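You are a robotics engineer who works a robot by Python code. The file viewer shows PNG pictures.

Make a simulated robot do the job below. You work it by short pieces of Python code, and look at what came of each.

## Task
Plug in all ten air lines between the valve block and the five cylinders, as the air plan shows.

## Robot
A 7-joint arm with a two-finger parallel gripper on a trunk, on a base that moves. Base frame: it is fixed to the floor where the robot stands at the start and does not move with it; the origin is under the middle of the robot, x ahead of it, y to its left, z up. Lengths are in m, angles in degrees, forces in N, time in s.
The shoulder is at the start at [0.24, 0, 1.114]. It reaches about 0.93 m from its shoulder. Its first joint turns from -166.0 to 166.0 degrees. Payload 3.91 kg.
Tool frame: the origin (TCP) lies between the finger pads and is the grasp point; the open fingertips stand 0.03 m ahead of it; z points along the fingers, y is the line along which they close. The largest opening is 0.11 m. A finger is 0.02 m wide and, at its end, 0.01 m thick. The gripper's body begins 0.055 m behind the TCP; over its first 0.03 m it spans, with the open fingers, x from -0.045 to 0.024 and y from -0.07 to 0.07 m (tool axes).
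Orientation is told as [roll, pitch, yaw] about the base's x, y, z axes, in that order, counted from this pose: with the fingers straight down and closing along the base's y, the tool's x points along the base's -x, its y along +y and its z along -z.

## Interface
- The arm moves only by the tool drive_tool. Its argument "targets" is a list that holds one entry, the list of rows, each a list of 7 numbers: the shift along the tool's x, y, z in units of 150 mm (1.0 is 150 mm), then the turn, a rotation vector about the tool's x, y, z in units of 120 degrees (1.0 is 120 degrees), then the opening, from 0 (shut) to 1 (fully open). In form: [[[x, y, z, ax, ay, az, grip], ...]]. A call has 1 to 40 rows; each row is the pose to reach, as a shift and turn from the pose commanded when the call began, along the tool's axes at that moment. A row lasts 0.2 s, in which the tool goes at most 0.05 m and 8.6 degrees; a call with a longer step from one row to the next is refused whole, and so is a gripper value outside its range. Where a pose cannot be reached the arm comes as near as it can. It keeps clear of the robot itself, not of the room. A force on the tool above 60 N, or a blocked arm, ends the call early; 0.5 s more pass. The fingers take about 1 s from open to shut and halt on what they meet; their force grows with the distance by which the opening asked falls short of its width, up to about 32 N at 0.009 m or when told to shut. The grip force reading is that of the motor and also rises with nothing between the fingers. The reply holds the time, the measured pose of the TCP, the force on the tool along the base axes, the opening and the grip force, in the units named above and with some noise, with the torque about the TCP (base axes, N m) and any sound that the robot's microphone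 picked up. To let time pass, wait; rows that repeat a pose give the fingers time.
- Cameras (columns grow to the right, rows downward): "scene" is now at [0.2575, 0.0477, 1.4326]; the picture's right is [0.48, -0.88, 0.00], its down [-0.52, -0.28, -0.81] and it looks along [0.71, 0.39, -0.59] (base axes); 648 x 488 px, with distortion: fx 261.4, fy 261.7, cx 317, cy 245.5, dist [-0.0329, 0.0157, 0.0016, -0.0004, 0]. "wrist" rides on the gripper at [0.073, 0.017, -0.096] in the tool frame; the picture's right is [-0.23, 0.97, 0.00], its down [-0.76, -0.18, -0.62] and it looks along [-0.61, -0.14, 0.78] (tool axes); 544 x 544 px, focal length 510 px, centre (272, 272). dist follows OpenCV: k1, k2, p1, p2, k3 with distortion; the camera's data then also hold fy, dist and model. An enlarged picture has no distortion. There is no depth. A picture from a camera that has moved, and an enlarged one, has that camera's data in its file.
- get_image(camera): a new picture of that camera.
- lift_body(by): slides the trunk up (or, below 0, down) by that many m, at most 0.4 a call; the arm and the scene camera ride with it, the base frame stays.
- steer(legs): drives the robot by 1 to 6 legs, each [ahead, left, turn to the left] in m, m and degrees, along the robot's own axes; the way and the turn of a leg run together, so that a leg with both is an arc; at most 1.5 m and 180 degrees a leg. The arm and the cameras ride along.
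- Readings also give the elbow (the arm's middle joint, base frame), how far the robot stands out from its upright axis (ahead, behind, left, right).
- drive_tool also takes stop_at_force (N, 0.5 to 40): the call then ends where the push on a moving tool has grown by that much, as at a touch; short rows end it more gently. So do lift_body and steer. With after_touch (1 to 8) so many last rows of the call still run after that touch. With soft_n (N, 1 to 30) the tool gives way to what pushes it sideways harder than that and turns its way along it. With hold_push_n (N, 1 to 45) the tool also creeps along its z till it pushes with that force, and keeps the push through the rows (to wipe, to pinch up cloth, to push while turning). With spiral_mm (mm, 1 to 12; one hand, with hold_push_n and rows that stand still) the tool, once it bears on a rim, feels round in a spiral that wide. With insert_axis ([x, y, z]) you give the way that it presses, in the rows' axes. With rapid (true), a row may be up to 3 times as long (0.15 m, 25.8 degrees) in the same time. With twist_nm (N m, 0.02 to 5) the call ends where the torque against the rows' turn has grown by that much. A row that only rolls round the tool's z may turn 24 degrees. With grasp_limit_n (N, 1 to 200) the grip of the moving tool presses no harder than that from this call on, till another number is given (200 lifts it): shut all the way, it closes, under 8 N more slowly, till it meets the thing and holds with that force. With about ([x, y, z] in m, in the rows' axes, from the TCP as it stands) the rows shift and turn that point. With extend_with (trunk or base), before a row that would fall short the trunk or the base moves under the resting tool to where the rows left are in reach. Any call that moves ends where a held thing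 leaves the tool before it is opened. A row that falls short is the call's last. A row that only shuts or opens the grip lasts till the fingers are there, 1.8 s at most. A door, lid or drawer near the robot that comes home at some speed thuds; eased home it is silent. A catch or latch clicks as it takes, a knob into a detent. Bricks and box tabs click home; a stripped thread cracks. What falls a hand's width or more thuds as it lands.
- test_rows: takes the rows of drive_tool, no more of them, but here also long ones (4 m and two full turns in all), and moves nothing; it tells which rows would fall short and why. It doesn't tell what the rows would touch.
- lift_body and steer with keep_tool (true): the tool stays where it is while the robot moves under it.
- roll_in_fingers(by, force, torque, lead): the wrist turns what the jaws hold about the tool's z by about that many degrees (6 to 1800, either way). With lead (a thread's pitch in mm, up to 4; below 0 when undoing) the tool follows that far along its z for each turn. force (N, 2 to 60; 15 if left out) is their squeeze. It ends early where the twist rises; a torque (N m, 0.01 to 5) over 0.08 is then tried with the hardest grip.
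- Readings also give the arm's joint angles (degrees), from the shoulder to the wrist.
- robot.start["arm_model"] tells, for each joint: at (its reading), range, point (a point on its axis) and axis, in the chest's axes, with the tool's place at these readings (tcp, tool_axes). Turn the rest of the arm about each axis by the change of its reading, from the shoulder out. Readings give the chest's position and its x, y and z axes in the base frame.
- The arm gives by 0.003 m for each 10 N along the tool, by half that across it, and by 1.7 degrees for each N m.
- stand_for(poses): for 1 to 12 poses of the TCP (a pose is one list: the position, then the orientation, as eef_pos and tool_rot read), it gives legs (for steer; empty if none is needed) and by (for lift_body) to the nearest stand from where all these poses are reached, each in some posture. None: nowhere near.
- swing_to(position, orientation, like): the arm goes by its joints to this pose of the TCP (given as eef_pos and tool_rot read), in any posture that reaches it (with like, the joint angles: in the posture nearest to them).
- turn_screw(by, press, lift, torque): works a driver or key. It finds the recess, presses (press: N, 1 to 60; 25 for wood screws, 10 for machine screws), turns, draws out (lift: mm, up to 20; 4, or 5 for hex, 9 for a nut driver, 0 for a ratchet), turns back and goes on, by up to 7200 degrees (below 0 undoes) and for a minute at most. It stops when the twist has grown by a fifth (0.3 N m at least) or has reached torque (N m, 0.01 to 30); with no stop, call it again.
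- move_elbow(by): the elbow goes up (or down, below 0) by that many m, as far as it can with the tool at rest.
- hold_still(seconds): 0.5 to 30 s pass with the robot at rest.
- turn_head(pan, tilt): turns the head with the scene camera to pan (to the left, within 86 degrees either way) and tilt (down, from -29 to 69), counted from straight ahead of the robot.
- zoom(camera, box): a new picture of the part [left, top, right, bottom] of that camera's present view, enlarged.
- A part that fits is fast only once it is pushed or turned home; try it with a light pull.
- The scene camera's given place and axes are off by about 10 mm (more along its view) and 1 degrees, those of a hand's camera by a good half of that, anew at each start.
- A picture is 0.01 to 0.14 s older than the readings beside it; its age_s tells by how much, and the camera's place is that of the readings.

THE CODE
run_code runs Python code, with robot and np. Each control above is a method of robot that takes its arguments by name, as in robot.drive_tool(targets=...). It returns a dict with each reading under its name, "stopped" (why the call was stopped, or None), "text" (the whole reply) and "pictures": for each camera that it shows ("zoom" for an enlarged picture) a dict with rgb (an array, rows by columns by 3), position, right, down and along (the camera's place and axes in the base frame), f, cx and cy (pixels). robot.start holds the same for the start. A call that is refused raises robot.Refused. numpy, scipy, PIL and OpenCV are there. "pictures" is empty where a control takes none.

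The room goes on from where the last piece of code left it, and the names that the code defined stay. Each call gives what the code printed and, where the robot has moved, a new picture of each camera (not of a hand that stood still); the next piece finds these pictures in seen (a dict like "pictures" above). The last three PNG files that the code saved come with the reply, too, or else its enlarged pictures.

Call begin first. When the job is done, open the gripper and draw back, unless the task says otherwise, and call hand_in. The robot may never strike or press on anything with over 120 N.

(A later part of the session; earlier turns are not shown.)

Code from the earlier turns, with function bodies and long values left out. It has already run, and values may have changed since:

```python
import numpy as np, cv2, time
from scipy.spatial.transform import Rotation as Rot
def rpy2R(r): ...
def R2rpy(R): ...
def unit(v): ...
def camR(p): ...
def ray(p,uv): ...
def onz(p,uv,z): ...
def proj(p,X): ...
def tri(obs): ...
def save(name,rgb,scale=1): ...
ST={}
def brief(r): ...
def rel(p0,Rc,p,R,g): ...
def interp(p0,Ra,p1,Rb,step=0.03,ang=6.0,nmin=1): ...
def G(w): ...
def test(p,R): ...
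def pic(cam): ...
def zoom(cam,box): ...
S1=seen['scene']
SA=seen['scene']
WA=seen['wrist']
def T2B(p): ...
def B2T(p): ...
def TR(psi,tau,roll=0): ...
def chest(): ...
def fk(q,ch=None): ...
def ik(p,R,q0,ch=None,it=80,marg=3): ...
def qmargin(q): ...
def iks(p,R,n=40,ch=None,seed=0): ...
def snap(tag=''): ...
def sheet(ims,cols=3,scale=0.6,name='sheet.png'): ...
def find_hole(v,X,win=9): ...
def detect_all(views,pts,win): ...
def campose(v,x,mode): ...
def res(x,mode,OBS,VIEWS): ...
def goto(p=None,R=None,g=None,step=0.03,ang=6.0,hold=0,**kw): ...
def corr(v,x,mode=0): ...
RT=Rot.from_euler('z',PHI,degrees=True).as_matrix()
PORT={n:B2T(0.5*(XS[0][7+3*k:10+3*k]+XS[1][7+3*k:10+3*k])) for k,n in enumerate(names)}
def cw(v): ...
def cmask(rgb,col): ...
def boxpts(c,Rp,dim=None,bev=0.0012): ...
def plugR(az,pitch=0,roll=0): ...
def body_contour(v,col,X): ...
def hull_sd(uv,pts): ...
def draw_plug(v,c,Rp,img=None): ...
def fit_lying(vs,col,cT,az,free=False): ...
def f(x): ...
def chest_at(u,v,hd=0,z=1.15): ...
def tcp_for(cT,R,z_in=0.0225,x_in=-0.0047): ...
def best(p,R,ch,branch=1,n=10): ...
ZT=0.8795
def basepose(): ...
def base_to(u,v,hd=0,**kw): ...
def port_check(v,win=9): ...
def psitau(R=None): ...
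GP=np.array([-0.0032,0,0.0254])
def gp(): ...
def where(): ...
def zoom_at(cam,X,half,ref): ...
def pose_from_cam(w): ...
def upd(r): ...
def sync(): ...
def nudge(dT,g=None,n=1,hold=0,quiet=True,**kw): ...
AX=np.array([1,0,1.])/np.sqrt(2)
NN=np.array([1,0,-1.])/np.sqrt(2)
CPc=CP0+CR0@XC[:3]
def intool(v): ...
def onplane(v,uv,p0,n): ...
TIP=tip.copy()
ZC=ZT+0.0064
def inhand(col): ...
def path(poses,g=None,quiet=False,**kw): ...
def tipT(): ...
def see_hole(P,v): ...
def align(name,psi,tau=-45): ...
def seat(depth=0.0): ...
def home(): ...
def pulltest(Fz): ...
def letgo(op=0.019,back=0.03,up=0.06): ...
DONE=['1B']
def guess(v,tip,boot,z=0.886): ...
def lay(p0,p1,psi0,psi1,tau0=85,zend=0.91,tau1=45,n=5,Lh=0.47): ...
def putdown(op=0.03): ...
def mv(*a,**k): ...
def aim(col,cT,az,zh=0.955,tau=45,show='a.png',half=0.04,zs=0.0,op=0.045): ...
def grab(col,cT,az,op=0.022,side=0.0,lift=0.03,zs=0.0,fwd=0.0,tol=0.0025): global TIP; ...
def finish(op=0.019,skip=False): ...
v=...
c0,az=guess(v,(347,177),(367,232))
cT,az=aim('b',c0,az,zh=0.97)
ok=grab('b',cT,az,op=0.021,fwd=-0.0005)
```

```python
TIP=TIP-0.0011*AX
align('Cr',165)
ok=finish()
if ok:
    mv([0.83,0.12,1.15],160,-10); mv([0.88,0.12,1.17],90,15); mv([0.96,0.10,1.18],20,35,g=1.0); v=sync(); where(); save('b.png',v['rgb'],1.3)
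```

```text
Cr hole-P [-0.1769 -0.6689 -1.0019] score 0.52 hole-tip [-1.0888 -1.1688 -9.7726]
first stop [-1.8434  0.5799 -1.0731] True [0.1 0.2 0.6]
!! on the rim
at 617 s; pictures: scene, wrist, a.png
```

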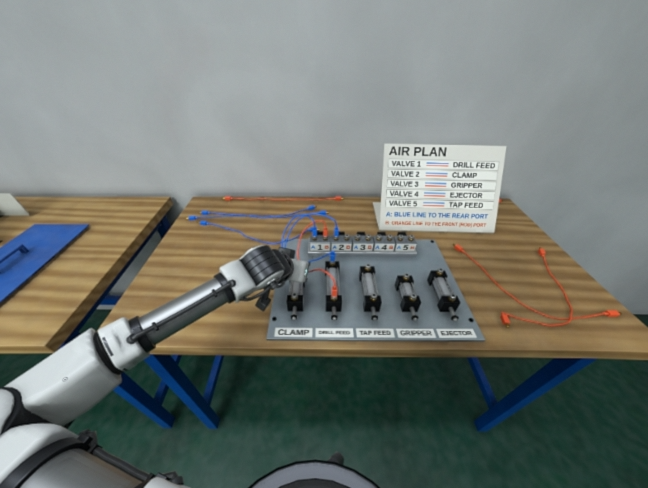

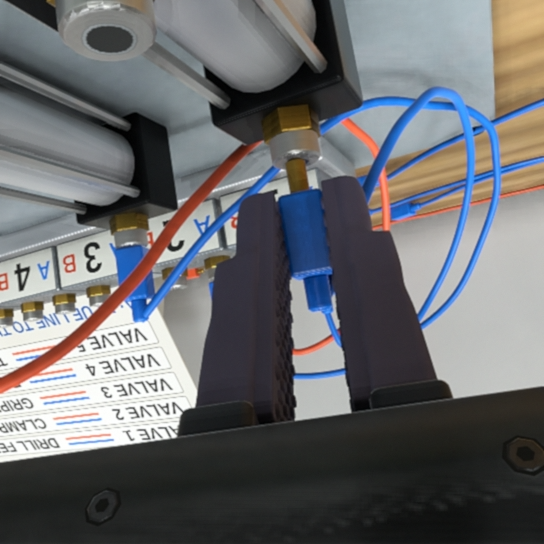

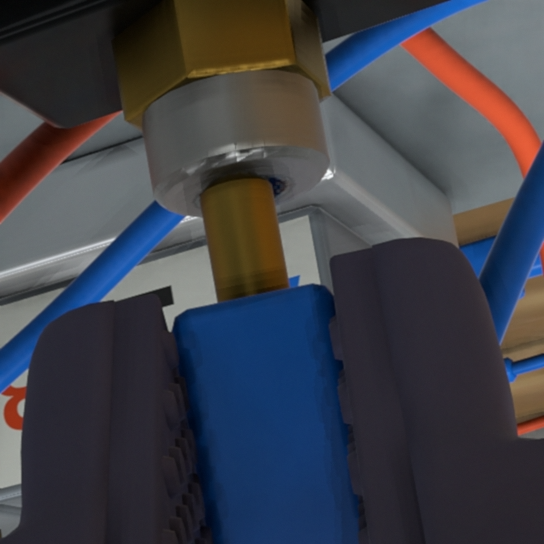

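```python
sync(); print((tipT()-ST['Q'])*1e3)
nudge([0,0,0.003]); nudge([0.0017,0.0002,0],hold=1); sync(); print((tipT()-ST['Q'])*1e3)
r=nudge([0,0,-0.014],n=10,stop_at_force=5); sync(); e=tipT()-ST['Q']; print(e*1e3,B2T(r['force']))
save('a.png',zoom('wrist',[230,110,380,260])['rgb'])
```

```text
[-1.8434  0.5799 -1.0731]
[1.1793 0.9441 1.6195]
[ 1.8435  0.3992 -1.5957] [ 0.7399 -1.1237 -0.6   ]
at 620 s; pictures: scene, wrist, a.png
```

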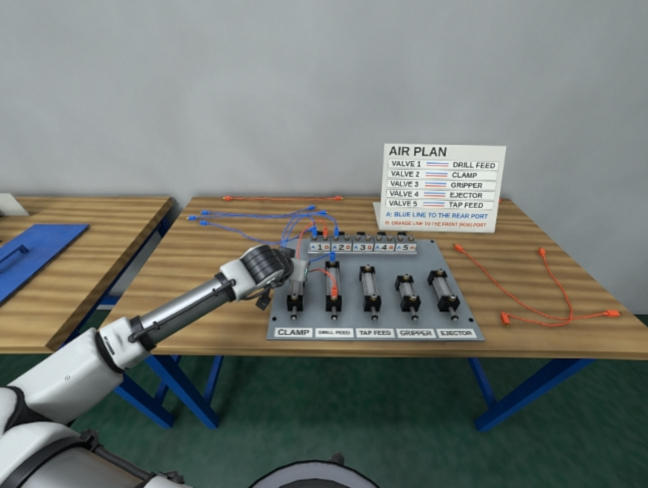

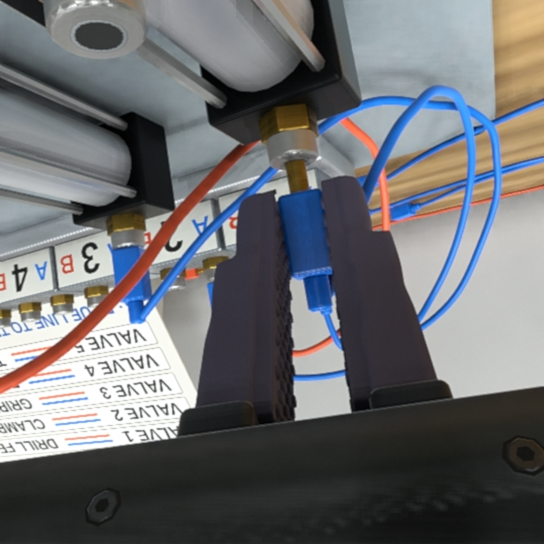

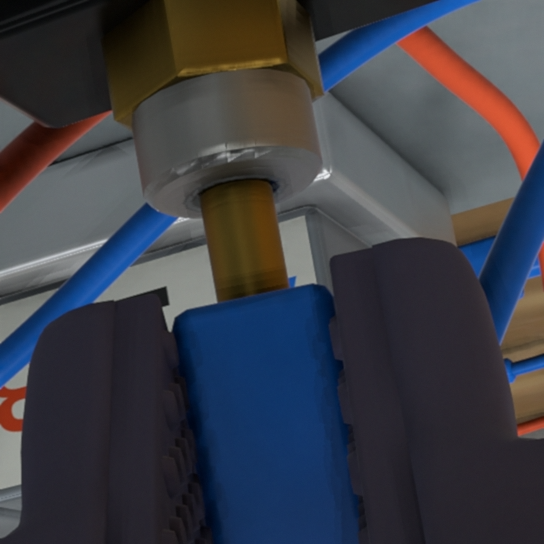

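```python
def spiral(F=9,mm=3):
    r=upd(robot.drive_tool(targets=[[[0,0,0,0,0,0,ST['g']]]*5],hold_push_n=F,spiral_mm=mm,insert_axis=[float(a) for a in AX]))
    brief(r); sync(); e=tipT()-ST['Q']; print('after spiral',e*1e3,B2T(r['force']).round(1)); return r,-e[2]
r,dep=spiral()
save('a.png',zoom('wrist',[230,110,380,260])['rgb'])
```

```text
t 637.0 p [0.7645, 0.3196, 0.9726] rot [2.3, -46.1, -5.0] F [-1.0, -4.3, 8.7] T [-0.17, -0.16, -0.09] op 0.012 gf 32.1 stop: None
    mean force: [0.99, -1.51, 7.33] | joints allow a turn about the tool's z of: [130.0, -180.0] | the tool went since the first touch: [-0.0025, 0.0002, -0.004]
after spiral [-1.4498  0.8687 -8.8482] [-2.1 -3.9  8.7]
at 637 s; pictures: scene, wrist, a.png
```

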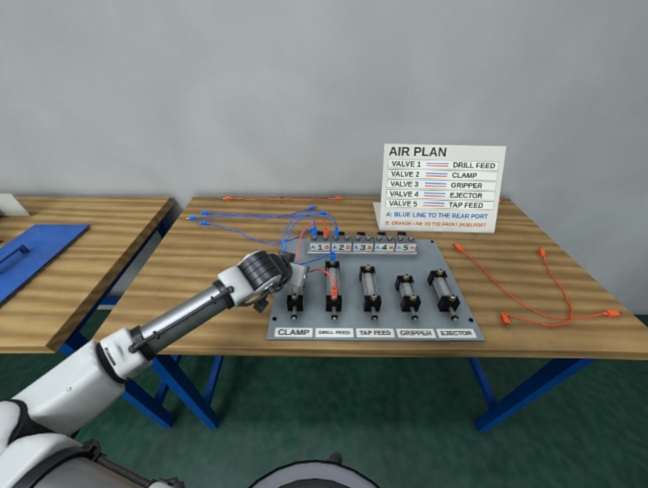

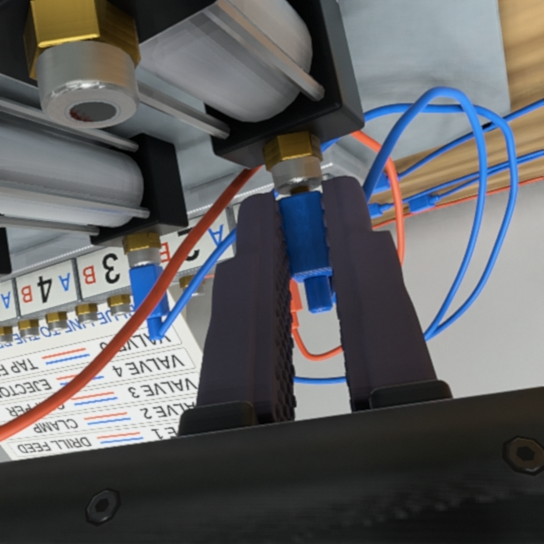

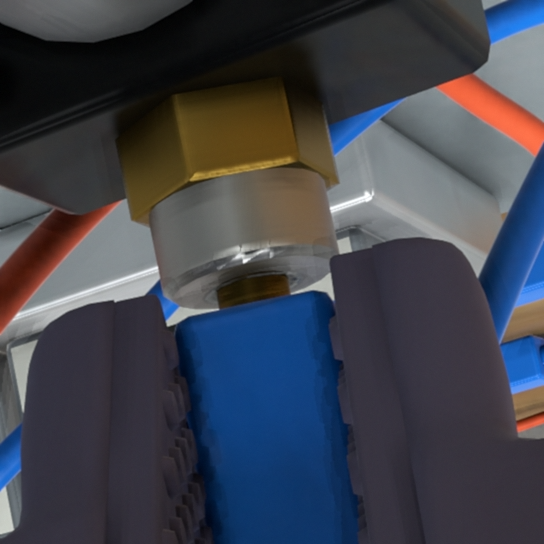

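```python
print(B2T(ST['R']@AX),psitau())
def upright():
    a=ST['R']@AX; w=np.cross(a,[0,0,-1.]); Rn=Rot.from_rotvec(w).as_matrix()@ST['R']; t=ST['p']+ST['R']@(TIP-0.005*AX)
    r=path([(t-Rn@(TIP-0.005*AX),Rn)]*3,quiet=True); sync(); print('upright',B2T(ST['R']@AX),B2T(r['mean force']).round(1),(tipT()-ST['Q'])*1e3)
upright()
r=nudge([0,0,-0.008],n=8,stop_at_force=16,quiet=False); sync(); print((tipT()-ST['Q'])*1e3,B2T(r['force']))
save('a.png',zoom('wrist',[230,110,380,260])['rgb'])
```

```text
[ 0.0283  0.0207 -0.9994] (np.float64(162.2368257147325), np.float64(-46.180972227057076))
upright [-0.006   0.0021 -1.    ] [-1.2 -2.5  6.7] [ -1.2364   1.6146 -10.5119]
   heard: snap
t 639.6 p [0.7652, 0.3202, 0.9713] rot [0.4, -45.1, -3.5] F [-0.9, -2.6, 19.1] T [-0.05, -0.29, -0.05] op 0.012 gf 31.1 stop: None
    joints allow a turn about the tool's z of: [140.0, -180.0] | heard: snap
[ -1.5883  -0.2084 -12.561 ] [-1.5283 -2.2878 19.1   ]
at 640 s; pictures: scene, wrist, a.png
```

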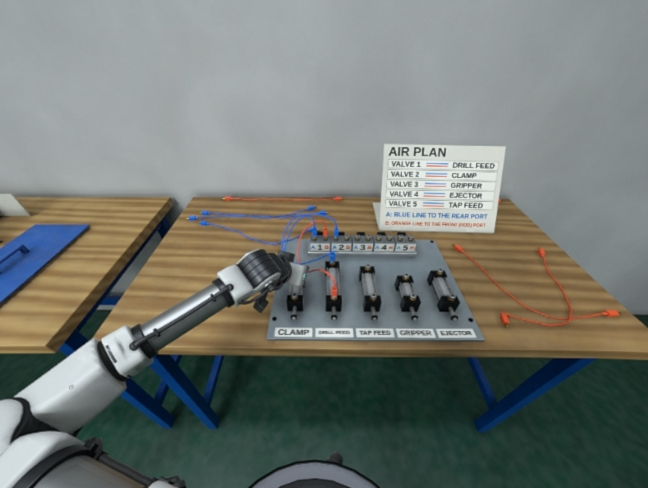

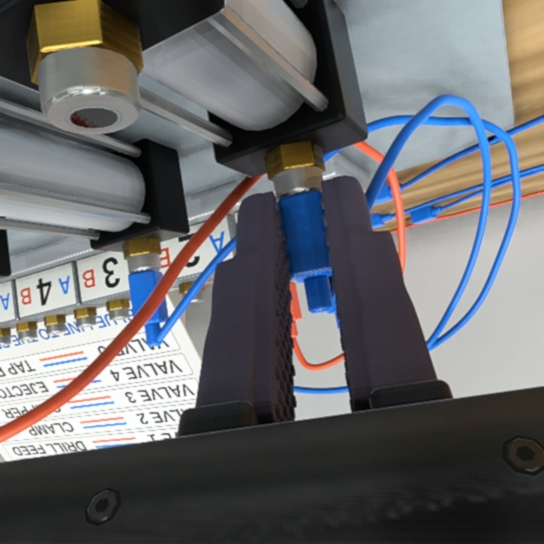

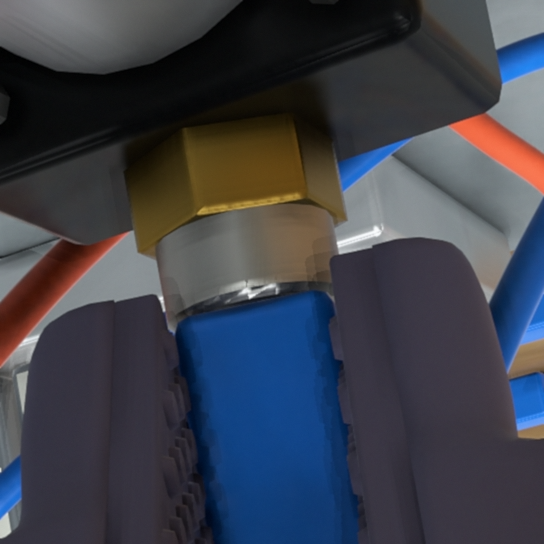

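```python
ok=pulltest(19)
if ok:
    letgo(); DONE.append('Cr')
    mv([0.83,0.12,1.15],160,-10); mv([0.88,0.12,1.17],90,15); mv([0.95,0.10,1.18],20,35,g=1.0); v=sync(); where(); save('b.png',v['rgb'],1.3)
```

```text
pull -3.4 N, rose -0.6 mm
gp [0.9497 0.1015 1.1836] psi,tau [20.1 35. ] q [-49.6, 108.2, 75.2, 90.9, -77.2, -88.4, 117.0] elbow [0.56 0.29 1.28] F [-0.1 -0.2 -0.7] op 0.1099 0.0
at 653 s; pictures: scene, wrist, b.png
```

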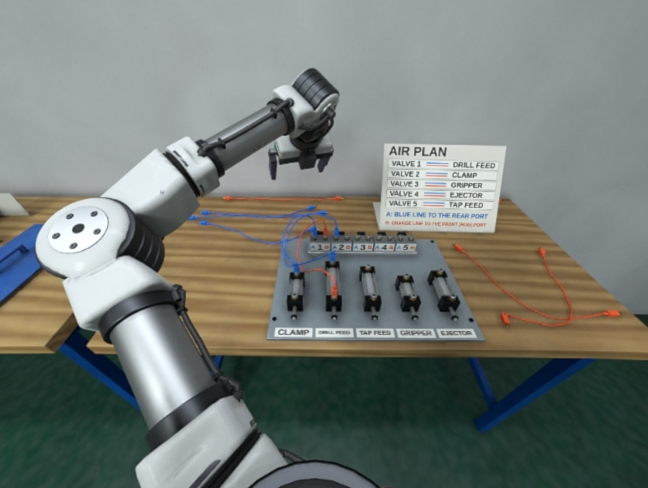

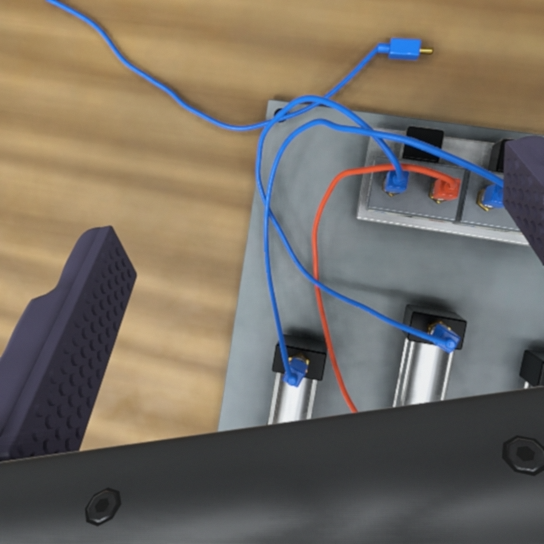

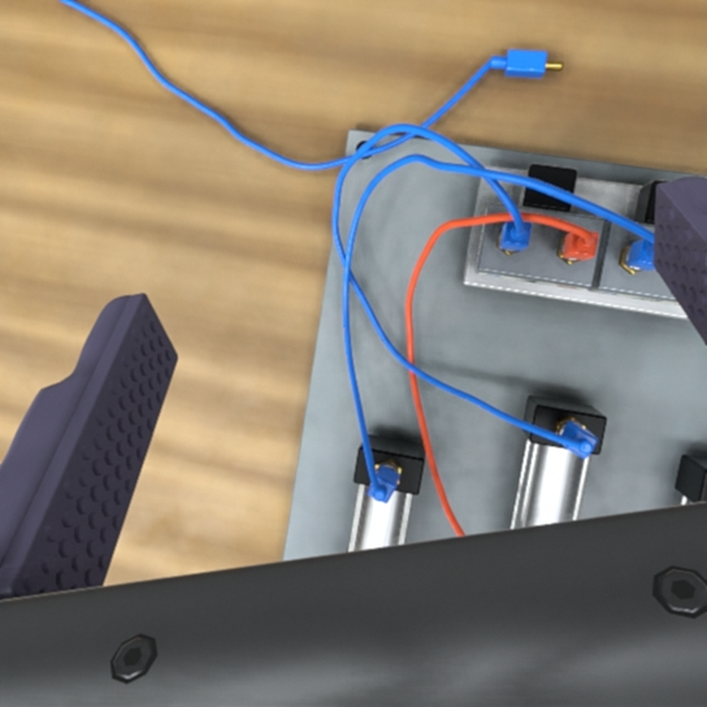

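```python
r=base_to(0.28,0.30)
mv([1.27,0.40,1.03],30,48,g=G(0.06)); where(); v=sync(); VE=v; save('a.png',v['rgb'],1.3)
sc=pic('scene'); z=zoom_at('scene',T2B([1.33,0.55,0.88]),0.15,sc)
```

```text
base [ 0.28   0.306 -0.439] None
gp [1.2689 0.4013 1.0305] psi,tau [29.8 48. ] q [-41.0, 96.1, 92.3, 78.3, -50.5, -72.8, 105.0] elbow [0.82 0.51 1.19] F [-0.2  0.1  0.3] op 0.0601 0.1
at 658 s; pictures: scene, wrist, a.png
```

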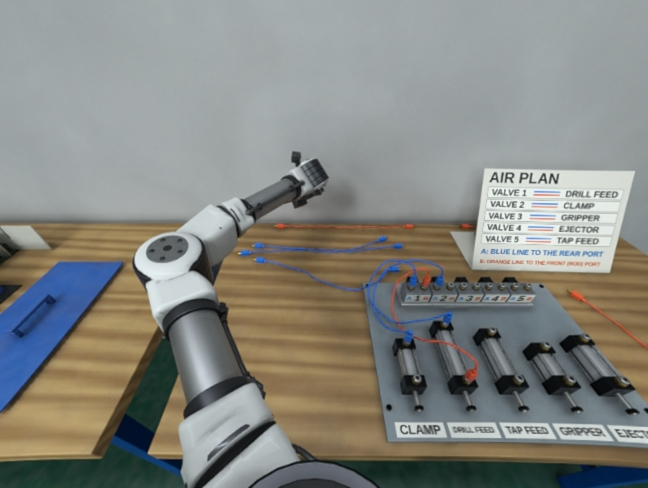

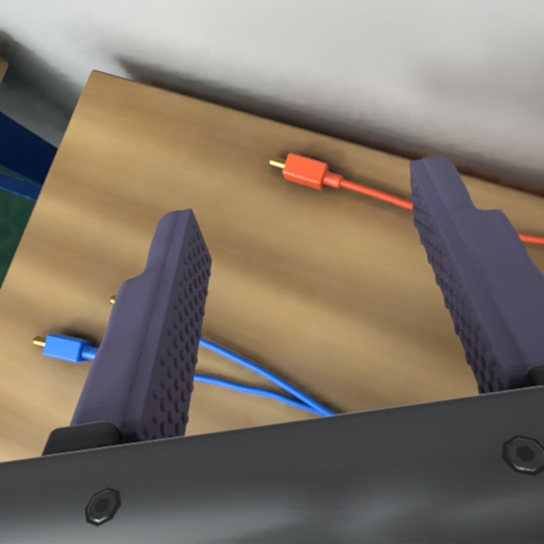

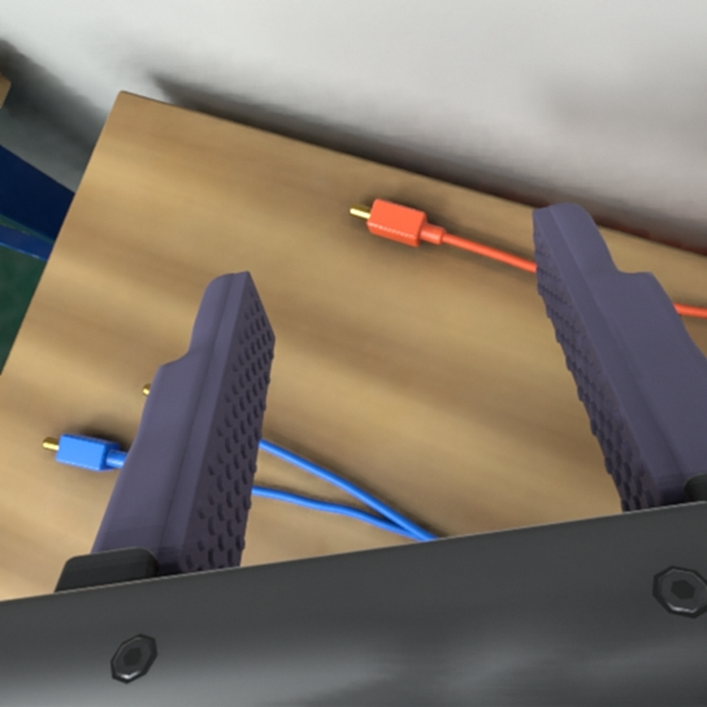

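```python
print('edge',B2T(onz(v,(94,71),ZT)),B2T(onz(v,(400,155),ZT)))
print('wall/floor',B2T(onz(SA,(620,304),0)),B2T(onz(S1,(590,294),0)),B2T(onz(cw(WA),(200,428),0)),B2T(onz(cw(WA),(200,409),0)))
c0,az=guess(v,(270,162),(340,182))
HB=np.array([[x,y,z] for x in(-0.045,0.024) for y in(-0.07,0.07) for z in(-0.055,-0.085)])
def handpts(op): return np.vstack([HB,[[x,s*(op/2+t),z] for x in(-.01,.01) for s in(-1,1) for t,z in((0.01,0.03),(0.016,0.01),(0.02,-0.055))],[CPc+[a,b,c] for a in(-.02,.02) for b in(-.02,.02) for c in(-.03,0.005)]])
for psi,tau,roll in [(55,45,0),(50,45,0),(55,55,0),(55,45,8),(55,45,-8),(50,50,0),(60,50,8),(60,50,-8)]:
    R=TR(psi,tau,roll); p=T2B(c0+[0,0,0.003])-R@GP; H=(p+handpts(0.036)@R.T)@RT
    q,e=ik(p,R,ST['r']['joint angles']); print(psi,tau,roll,'max u %.3f min z %.3f'%(H[:,0].max(),H[:,2].min()),H[:8,0].max().round(3),q.round(0),round(e,4))
```

```text
edge [1.353  0.6062 0.8795] [1.3556 0.3955 0.8795]
wall/floor [ 1.2948 -2.1366  0.    ] [ 1.282  -2.1828  0.    ] [ 1.4879 -0.1246  0.    ] [ 1.386  -0.1559  0.    ]
guess [1.3274 0.4441 0.886 ] 91.1 len 0.044
55 45 0 max u 1.363 min z 0.881 1.363 [ -8.  83.  95.  14. -50. -64. 105.] 0.0002
50 45 0 max u 1.357 min z 0.881 1.357 [-18.  84.  97.  31. -48. -66. 102.] 0.0
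55 55 0 max u 1.357 min z 0.881 1.356 [-15.  82. 101.  30. -38. -68.  90.] 0.0
55 45 8 max u 1.376 min z 0.878 1.376 [-10.  84. 100.  20. -50. -73. 100.] 0.0274
55 45 -8 max u 1.356 min z 0.878 1.35 [-24.  83.  96.  41. -45. -64.  96.] 0.0
50 50 0 max u 1.357 min z 0.881 1.353 [-19.  83.  99.  37. -42. -66.  96.] 0.0002
60 50 8 max u 1.379 min z 0.878 1.379 [ -9.  83. 101.  20. -45. -76.  93.] 0.0354
60 50 -8 max u 1.356 min z 0.878 1.352 [-20.  83.  98.  38. -40. -66.  89.] 0.0001
at 658 s; pictures: none, as the robot has not moved
```

```python
def slant_grab(col,c0,az,psi,op=0.036):
    global TIP
    mv([c0[0]-0.015,c0[1],0.96],psi,45,g=G(0.05),hold=1); v=sync()
    z=cw(zoom_at('wrist',T2B([c0[0],c0[1],ZC]),0.04,v)); c,Rp,az2,e=fit_lying([z],col,[c0[0],c0[1],ZC],az); c=B2T(c); print('plug',c,az2,e)
    ST['aimimg']=draw_plug(z,T2B(c),Rp)
    nudge([0,0,0],g=G(op)); sync()
    r=mv([c[0],c[1],0.912],psi,45,hold=1,stop_at_force=4); sync(); where()
    if r['stopped'] or ST['err'][0]>0.005: return False
    r=mv([c[0],c[1],0.897],psi,45,step=0.008,stop_at_force=4); sync()
    if r['stopped']: return False
    r=mv([c[0],c[1],0.882],psi,45,step=0.0016,stop_at_force=3); v=sync(); print('touch',gp(),bool(r['stopped'])); pre=v['rgb']
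    if gp()[2]>0.8905: return False
    nudge([0,0,0.0005])
    for w in np.arange(op-0.004,0.011,-0.004): nudge([0,0,0],g=G(w))
    r=nudge([0,0,0],g=0.0,hold=2); print('opening',r['opening']); v=sync()
    sheet([ST['aimimg'],pre,v['rgb']],cols=3,scale=0.6,name='a.png')
    return 0.011<r['opening']<0.0132
ok=slant_grab('o',c0,az,50); print(ok)
```

```text
plug [1.3268 0.4436 0.8859] 90.25437953823025 0.5129826925933213
gp [1.3274 0.4451 0.9094] psi,tau [50.  45.2] q [-19.8, 85.5, 95.9, 35.7, -47.7, -68.5, 102.1] elbow [0.87 0.39 1.12] F [-0.8 -0.2 -0.7] op 0.036 0.1
touch [1.3243 0.4437 0.8875] True
t 674.7 p [1.163, 0.7486, 0.9084] rot [0.1, 44.7, -115.4] F [-0.7, 0.0, 0.2] T [-0.02, 0.02, 0.01] op 0.0152 gf 0.4 stop: stopped in row 1: the held thing left the tool; the commanded pose is now the measured one
    mean force: [0.02, -0.07, 0.17] | joints allow a turn about the tool's z of: [70.0, -290.0] | stopped in row 1: the held thing left the tool; the commanded pose is now the measured one
opening 0.0119
True
at 677 s; pictures: scene, wrist, a.png
```

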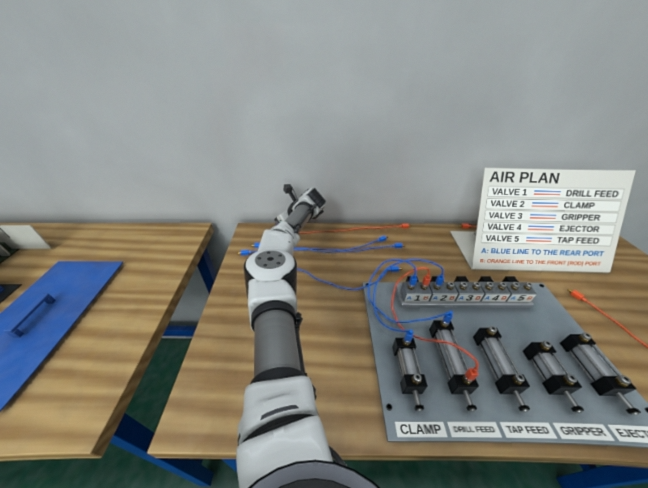

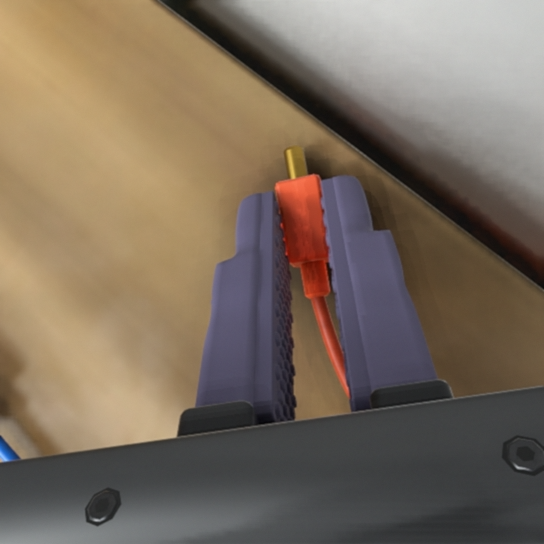

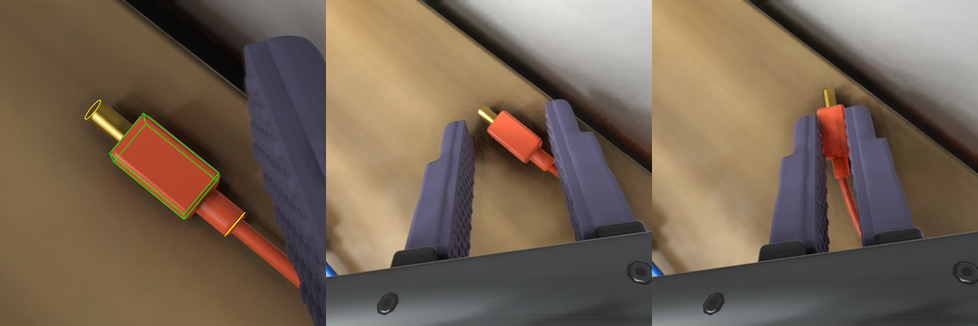

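```python
nudge([-0.005,0,0.025],n=2); sync()
mv([1.265,0.43,0.91],62,45); where()
putdown(op=0.024)
cT,az=aim('o',[1.266,0.433,0.886],62); where()
```

```text
gp [1.2667 0.4306 0.9115] psi,tau [61.6 45. ] q [-26.2, 85.6, 95.2, 53.9, -44.2, -85.3, 85.1] elbow [0.86 0.43 1.12] F [-0.6 -0.7  0.4] op 0.0119 32.1
plug [1.2672 0.4348 0.8859] az 62.8 fit 0.45 mm
gp [1.2676 0.4315 0.9559] psi,tau [61.8 45.2] q [-26.8, 88.0, 92.3, 54.9, -44.5, -88.1, 87.6] elbow [0.86 0.43 1.14] F [ 0.6 -0.7 -0.3] op 0.0448 0.1
at 684 s; pictures: scene, wrist, a.png
```

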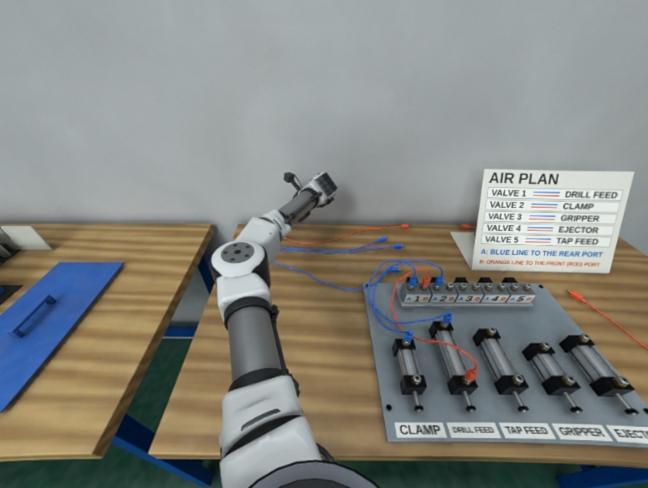

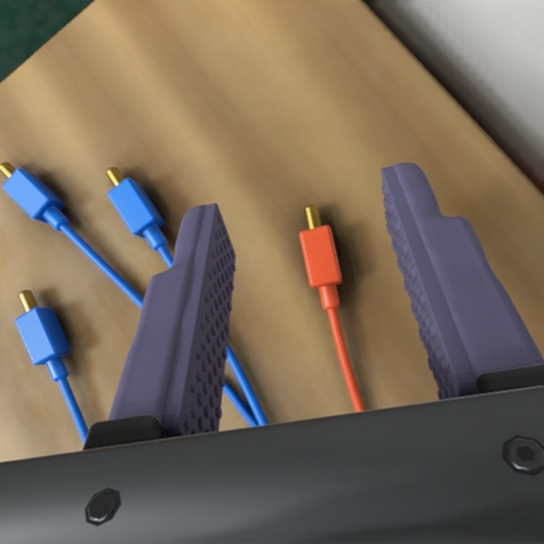

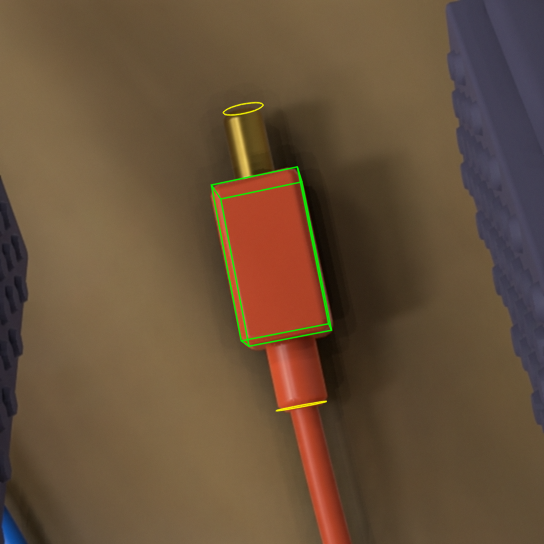

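```python
ok=grab('o',cT,az); TIP[1]=-0.001; where()
if ok:
    mv([1.25,0.36,1.08],50,55); mv([1.24,0.2,1.27],25,75); mv([1.24,0.10,1.38],5,88); where()
    mv([1.20,0.12,1.47],5,90,step=0.01); mv([1.12,0.25,1.53],10,90,step=0.012); mv([0.96,0.50,1.47],25,88,step=0.012); where()
    r=base_to(0.15,0.15,keep_tool=True)
    upd(robot.hold_still(seconds=4)); where()
```

```text
touch at [1.2657 0.4341 0.8885] True
opening 0.0117 32.1
in hand: front 14.0 mm, y -0.9, width 11.8, tip px [233.  85.]
gp [1.2667 0.4332 0.9164] psi,tau [62.8 44.8] q [-26.2, 84.8, 93.8, 53.2, -43.2, -85.9, 85.2] elbow [0.86 0.43 1.12] F [1.  1.3 0. ] op 0.0117 31.8
gp [1.2393 0.0998 1.3829] psi,tau [ 5.  87.9] q [-20.6, 109.1, 76.9, 83.4, -24.7, -74.0, 105.9] elbow [0.85 0.39 1.29] F [-0.1 -0.1 -0.3] op 0.0117 32.1
gp [0.9595 0.4994 1.4694] psi,tau [24.9 87.9] q [-69.8, 92.6, 30.6, 124.1, -40.1, -98.7, 133.3] elbow [0.67 0.63 1.21] F [ 0.1  0.5 -0.6] op 0.0117 32.1
base [ 0.147  0.151 -0.444] None
gp [0.9565 0.4994 1.4684] psi,tau [24.9 87.9] q [-67.5, 88.8, 36.1, 94.5, -35.8, -71.4, 149.5] elbow [0.55 0.47 1.19] F [-0.5  0.4 -1.3] op 0.0117 32.0
at 720 s; pictures: scene, wrist, a.png
```

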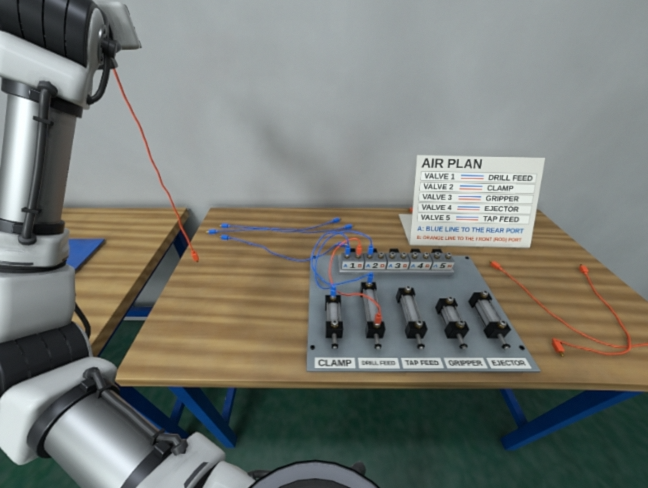

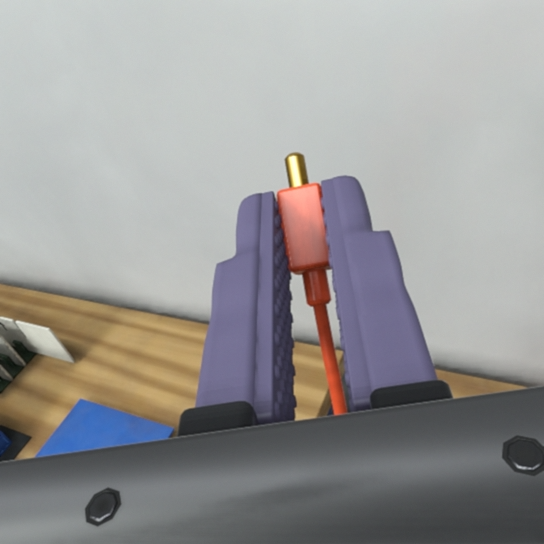

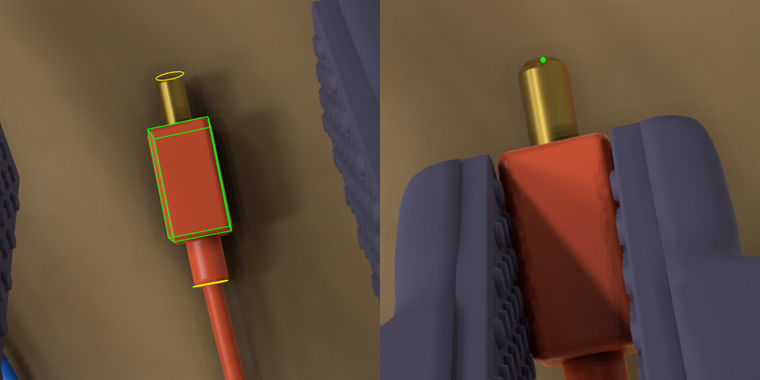

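```python
def align(name,psi,tau=-45):
    P=PORT[name]
    sync(); mv(P+[0,0,0.019],psi,tau,pt=TIP,step=0.01,hold=1); S=[]
    for i in range(5):
        r=nudge([0,0,-0.002],hold=1); S.append(tipT()); v=sync(); S.append(tipT())
    S=np.array(S); m=S.mean(0)
    Q,sc=see_hole(P,v); d=Q-tipT(); n=B2T(ST['R']@NN); n[2]=0; n=unit(n)
    dn=(P-m)@n; d=d-n*(d@n)+n*dn
    print(name,'hole-P',((Q-P)*1e3).round(1),'score %.2f'%sc,'hole-tip',(d*1e3).round(1),'sd',(S[:,:2].std(0)*1e3).round(1))
    ST['Q']=Q; ST['d']=d; ST['port']=name
    save('a.png',ST['holeimg']); return sc
mv([0.96,0.50,1.37],30,85,step=0.012); mv([0.955,0.49,1.33],35,80,step=0.01)
mv([0.92,0.42,1.25],60,60); mv([0.88,0.35,1.17],100,35); where(); mv([0.84,0.28,1.11],140,15); where()
r=base_to(0.04,0.08,keep_tool=True)
mv([0.79,0.18,1.07],170,-20); P=PORT['Cf']; mv(P+[0,0,0.04],180,-45,pt=TIP); where()
align('Cf',180)
```

```text
gp [0.8767 0.3506 1.1725] psi,tau [100.  35.] q [-58.2, 117.1, 87.5, 91.4, -90.5, -115.3, 51.9] elbow [0.59 0.4  1.33] F [-1.1  1.   0. ] op 0.0117 32.2
gp [0.8404 0.2824 1.1069] psi,tau [140.1  15. ] q [-62.5, 111.2, 84.4, 96.3, -110.7, -107.9, 4.3] elbow [0.58 0.43 1.3 ] F [-0.3 -0.   0.3] op 0.0117 32.0
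base [ 0.039  0.08  -0.468] None
gp [0.7623 0.1089 1.0112] psi,tau [180.3 -44.9] q [-75.0, 95.6, 91.8, 138.5, -49.0, -68.0, -74.6] elbow [0.41 0.41 1.2 ] F [-0.3 -0.2 -0.6] op 0.0117 32.1
Cf hole-P [-0.   0.8 -0.2] score 0.56 hole-tip [  0.6  -0.3 -10.1] sd [0.4 1.3]
at 743 s; pictures: scene, wrist, a.png
```

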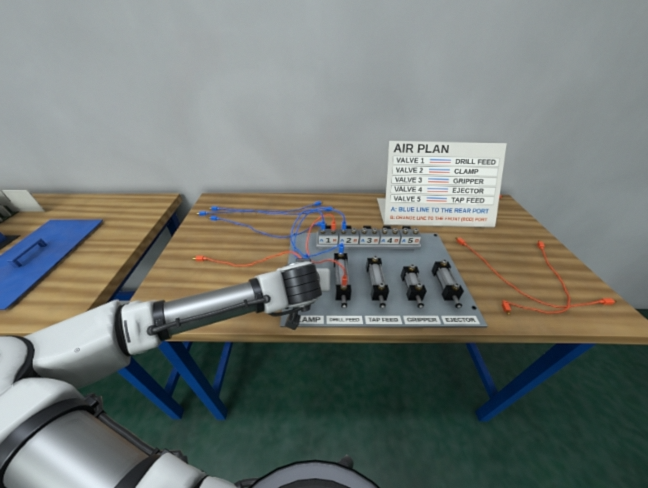

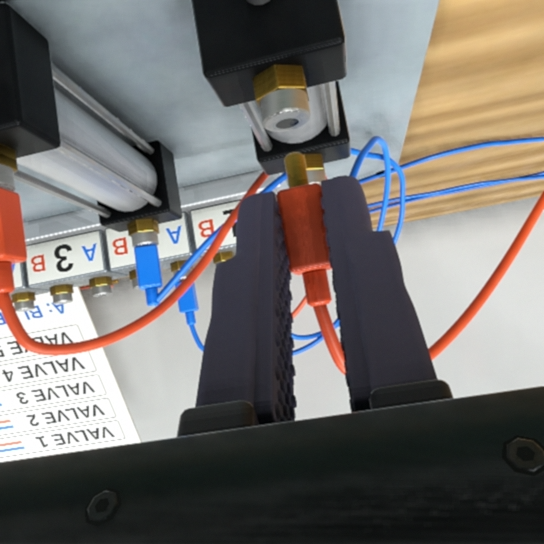

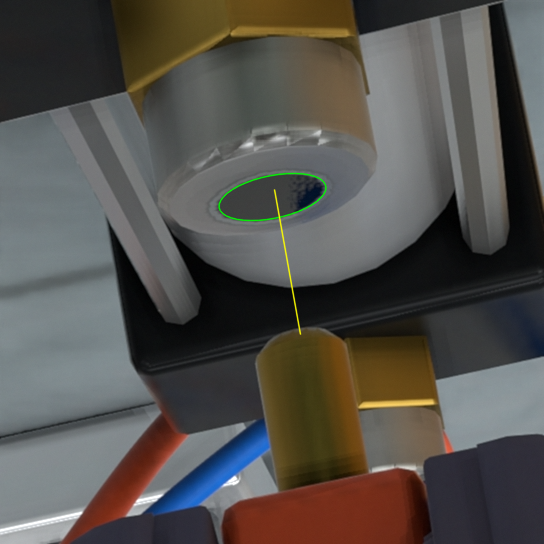

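```python
def finish(op=0.019,skip=False):
    if not skip:
        dep=seat()
        if dep<0.0028:
            print('on the rim; spiral'); r,dep=spiral()
            if dep<0.004:
                print('!! not in'); save('a.png',zoom('wrist',[230,110,380,260])['rgb']); return False
            sn0='snap' in r['text']; upright()
            r=nudge([0,0,-0.008],n=8,stop_at_force=16); sync(); sn=sn0 or 'snap' in r['text']; Fz=B2T(r['force'])[2]; print((tipT()-ST['Q'])*1e3,Fz)
        else: sn,Fz=home()
    else: sn,Fz=home()
    if not sn:
        print('!! no snap'); save('a.png',zoom('wrist',[230,110,380,260])['rgb']); return False
    ok=pulltest(Fz); sheet([ST['holeimg'],ST['seatimg']],cols=2,scale=0.5,name='a.png')
    if ok: letgo(op); DONE.append(ST['port']); print('done',DONE)
    return ok
ok=finish()
if ok:
    mv([0.76,0.14,1.14],170,-10); r=base_to(0.15,0.10,keep_tool=True); mv([0.88,0.38,1.10],85,30); mv([0.90,0.42,1.05],80,40,g=G(0.08)); v=sync(); where()
```

```text
first stop [ 0.5338 -0.8218 -2.2104] True [ 3.9 -0.4  0.2]
on the rim; spiral
t 753.3 p [0.6879, 0.2913, 0.9751] rot [1.0, -46.6, 14.7] F [-2.4, -0.6, -2.3] T [-0.02, 0.14, 0.03] op 0.0117 gf 31.2 stop: stopped in row 5: it sank and bears again, or is held from two sides; the commanded pose is now the measured one
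    mean force: [-0.22, 0.26, 7.08] | joints allow a turn about the tool's z of: [280.0, -160.0] | the tool went since the first touch: [-0.0021, -0.0011, -0.0042] | stopped in row 5: it sank and bears again, or is held from two sides; the commanded pose is now the measured one
after spiral [-0.5817 -1.8261 -9.3481] [-2.5  0.  -2.3]
upright [ 0.0016 -0.0034 -1.    ] [-2.5  0.7 -3.1] [ 0.5334 -1.2938 -7.9554]
[ -1.5704  -2.0607 -11.0895] 9.0
!! no snap
at 756 s; pictures: scene, wrist, a.png
```

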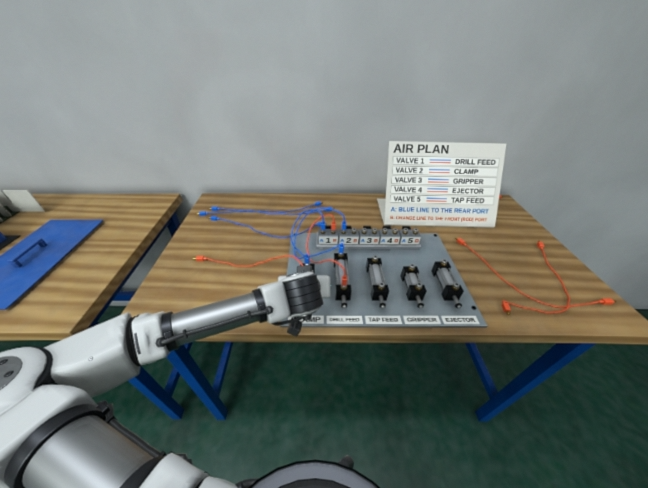

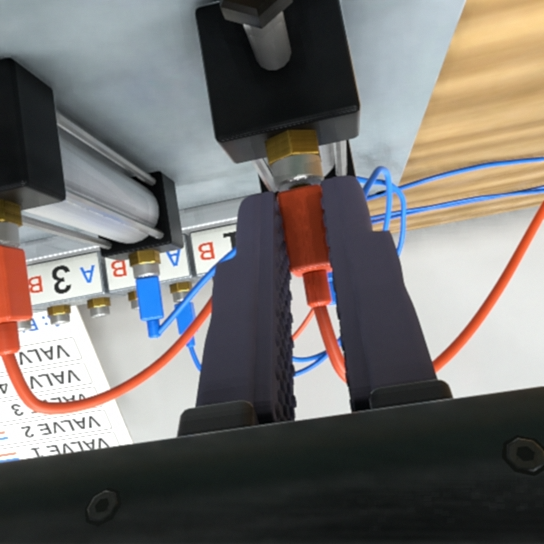

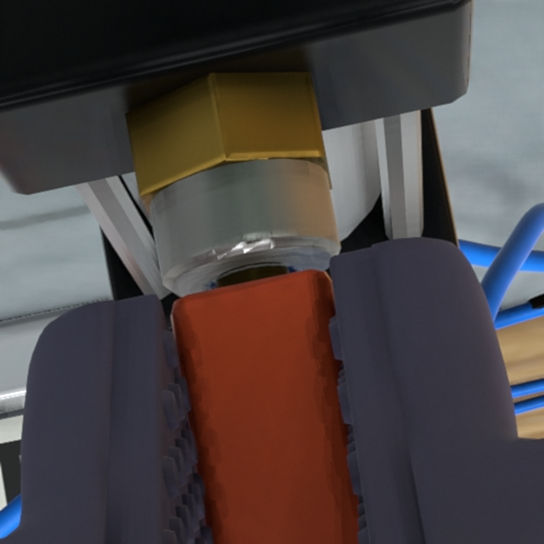

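```python
r=nudge([0,0,-0.006],n=6,stop_at_force=13); sync(); Fz=B2T(r['force'])[2]; print((tipT()-ST['Q'])*1e3,B2T(r['force']),r.get('heard'))
if 'snap' in r['text']:
    ok=pulltest(Fz); save('a.png',ST['seatimg'],0.6)
    if ok:
        letgo(); DONE.append('Cf')
        mv([0.76,0.14,1.14],170,-10); r=base_to(0.15,0.10,keep_tool=True); mv([0.88,0.38,1.10],85,30); mv([0.92,0.46,1.05],80,40,g=G(0.08)); v=sync(); where()
```

```text
heard: snap
[ -1.2776  -1.0064 -12.385 ] [-3.815   1.6174 17.8   ] snap
pull -3.5 N, rose 0.3 mm
base [ 0.147  0.1   -0.386] None
gp [0.9198 0.4627 1.0499] psi,tau [79.7 40.1] q [-69.7, 106.0, 95.9, 91.3, -66.7, -91.8, 78.5] elbow [0.54 0.41 1.26] F [-0.8 -0.5  0. ] op 0.0803 0.0
at 773 s; pictures: scene, wrist, a.png
```

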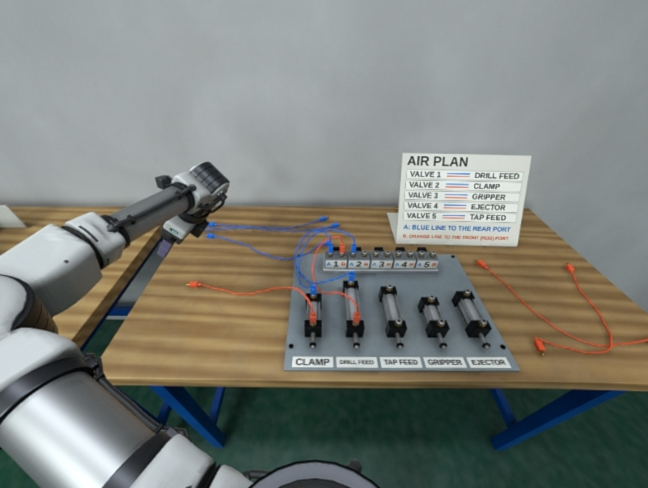

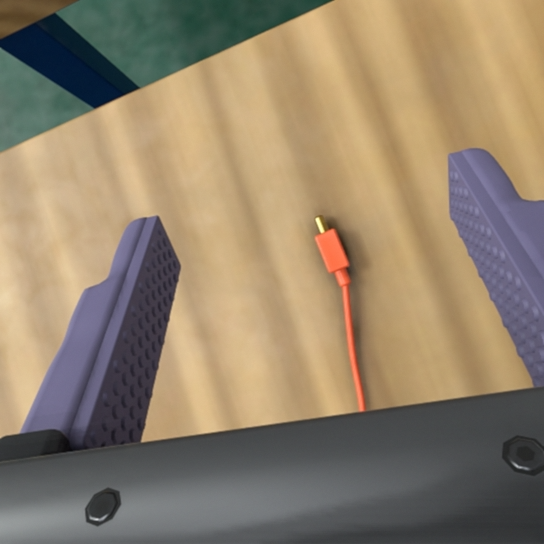

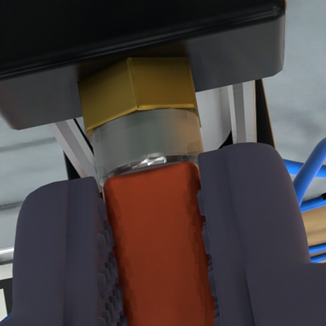

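```python
c0,az=guess(v,(319,216),(345,285))
cT,az=aim('o',c0,az); ok=grab('o',cT,az); TIP[1]=-0.001; where()
if ok:
    mv([0.88,0.36,1.02],100,35); mv([0.84,0.28,1.07],150,28); where(); mv([0.85,0.26,1.08],200,28); where(); mv([0.87,0.22,1.12],255,30); where()
```

```text
guess [0.921  0.4653 0.886 ] 89.9 len 0.045
plug [0.9195 0.4633 0.8859] az 90.4 fit 0.45 mm
touch at [0.9207 0.4607 0.888 ] True
opening 0.0118 32.4
in hand: front 15.5 mm, y -1.0, width 12.4, tip px [228.  69.]
gp [0.9197 0.4597 0.92  ] psi,tau [90.6 44.8] q [-62.3, 95.3, 107.2, 86.1, -56.2, -93.3, 62.0] elbow [0.59 0.4  1.18] F [ 0.1 -0.1 -0.1] op 0.0118 32.1
gp [0.8416 0.2822 1.0707] psi,tau [150.2  28. ] q [-58.3, 110.3, 94.8, 87.1, -109.3, -114.5, 2.6] elbow [0.6  0.37 1.29] F [0.8 0.4 0. ] op 0.0118 32.4
gp [0.8488 0.2595 1.0784] psi,tau [199.8  28. ] q [-59.3, 109.2, 95.7, 77.7, -127.6, -110.8, -40.6] elbow [0.59 0.37 1.28] F [-0.1 -0.1  0.3] op 0.0118 32.0
gp [0.8687 0.219  1.1204] psi,tau [255.   29.8] q [-68.8, 107.7, 85.1, 84.3, -137.1, -93.9, -95.3] elbow [0.55 0.4  1.27] F [ 0.1 -0.1 -0.2] op 0.0118 32.2
at 791 s; pictures: scene, wrist, a.png
```

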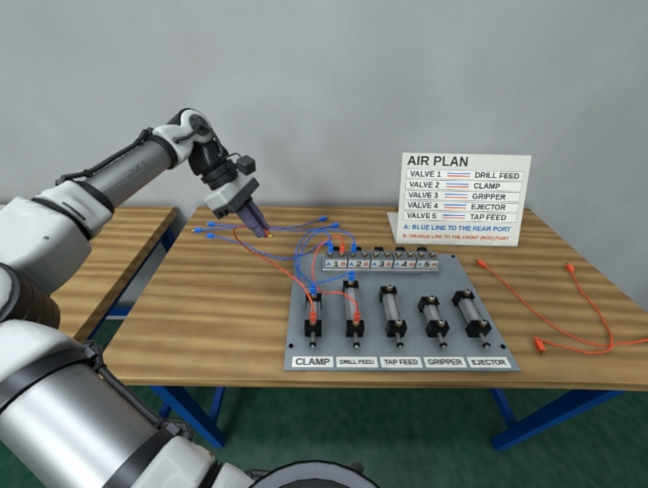

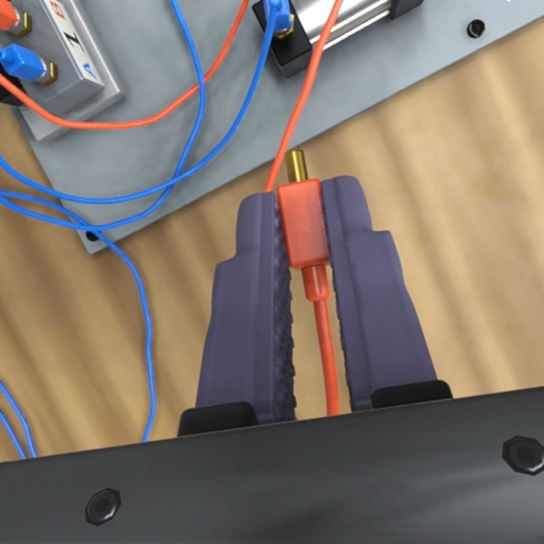

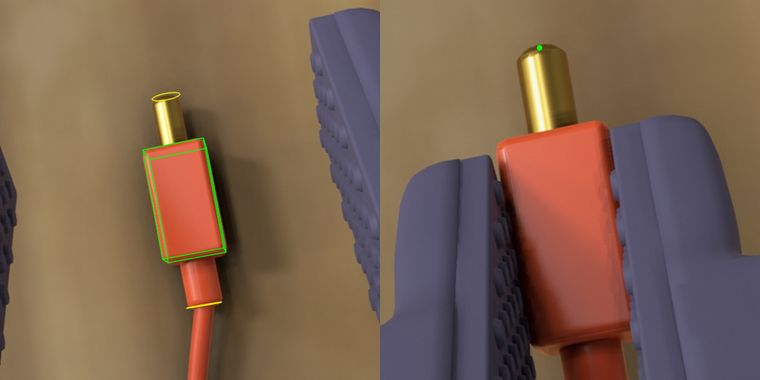

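```python
mv([0.92,0.10,1.16],260,0); r=base_to(0.22,-0.06,keep_tool=True)
mv([0.97,-0.02,1.11],265,-30); P=PORT['2B']; mv(P+[0,-0.01,0.05],265,-45,pt=TIP); where()
align('2B',265)
```

```text
base [ 0.217 -0.06  -0.722] None
gp [ 0.9907 -0.0521  1.0284] psi,tau [265.3 -45.3] q [-27.9, 113.3, 109.1, 94.1, -87.4, -108.3, -144.3] elbow [0.77 0.06 1.29] F [-0.6  0.1  0.1] op 0.0117 32.1
2B hole-P [-0.1  0.  -2.3] score 1.13 hole-tip [ -3.   -1.5 -11.8] sd [1.1 0.5]
at 805 s; pictures: scene, wrist, a.png
```

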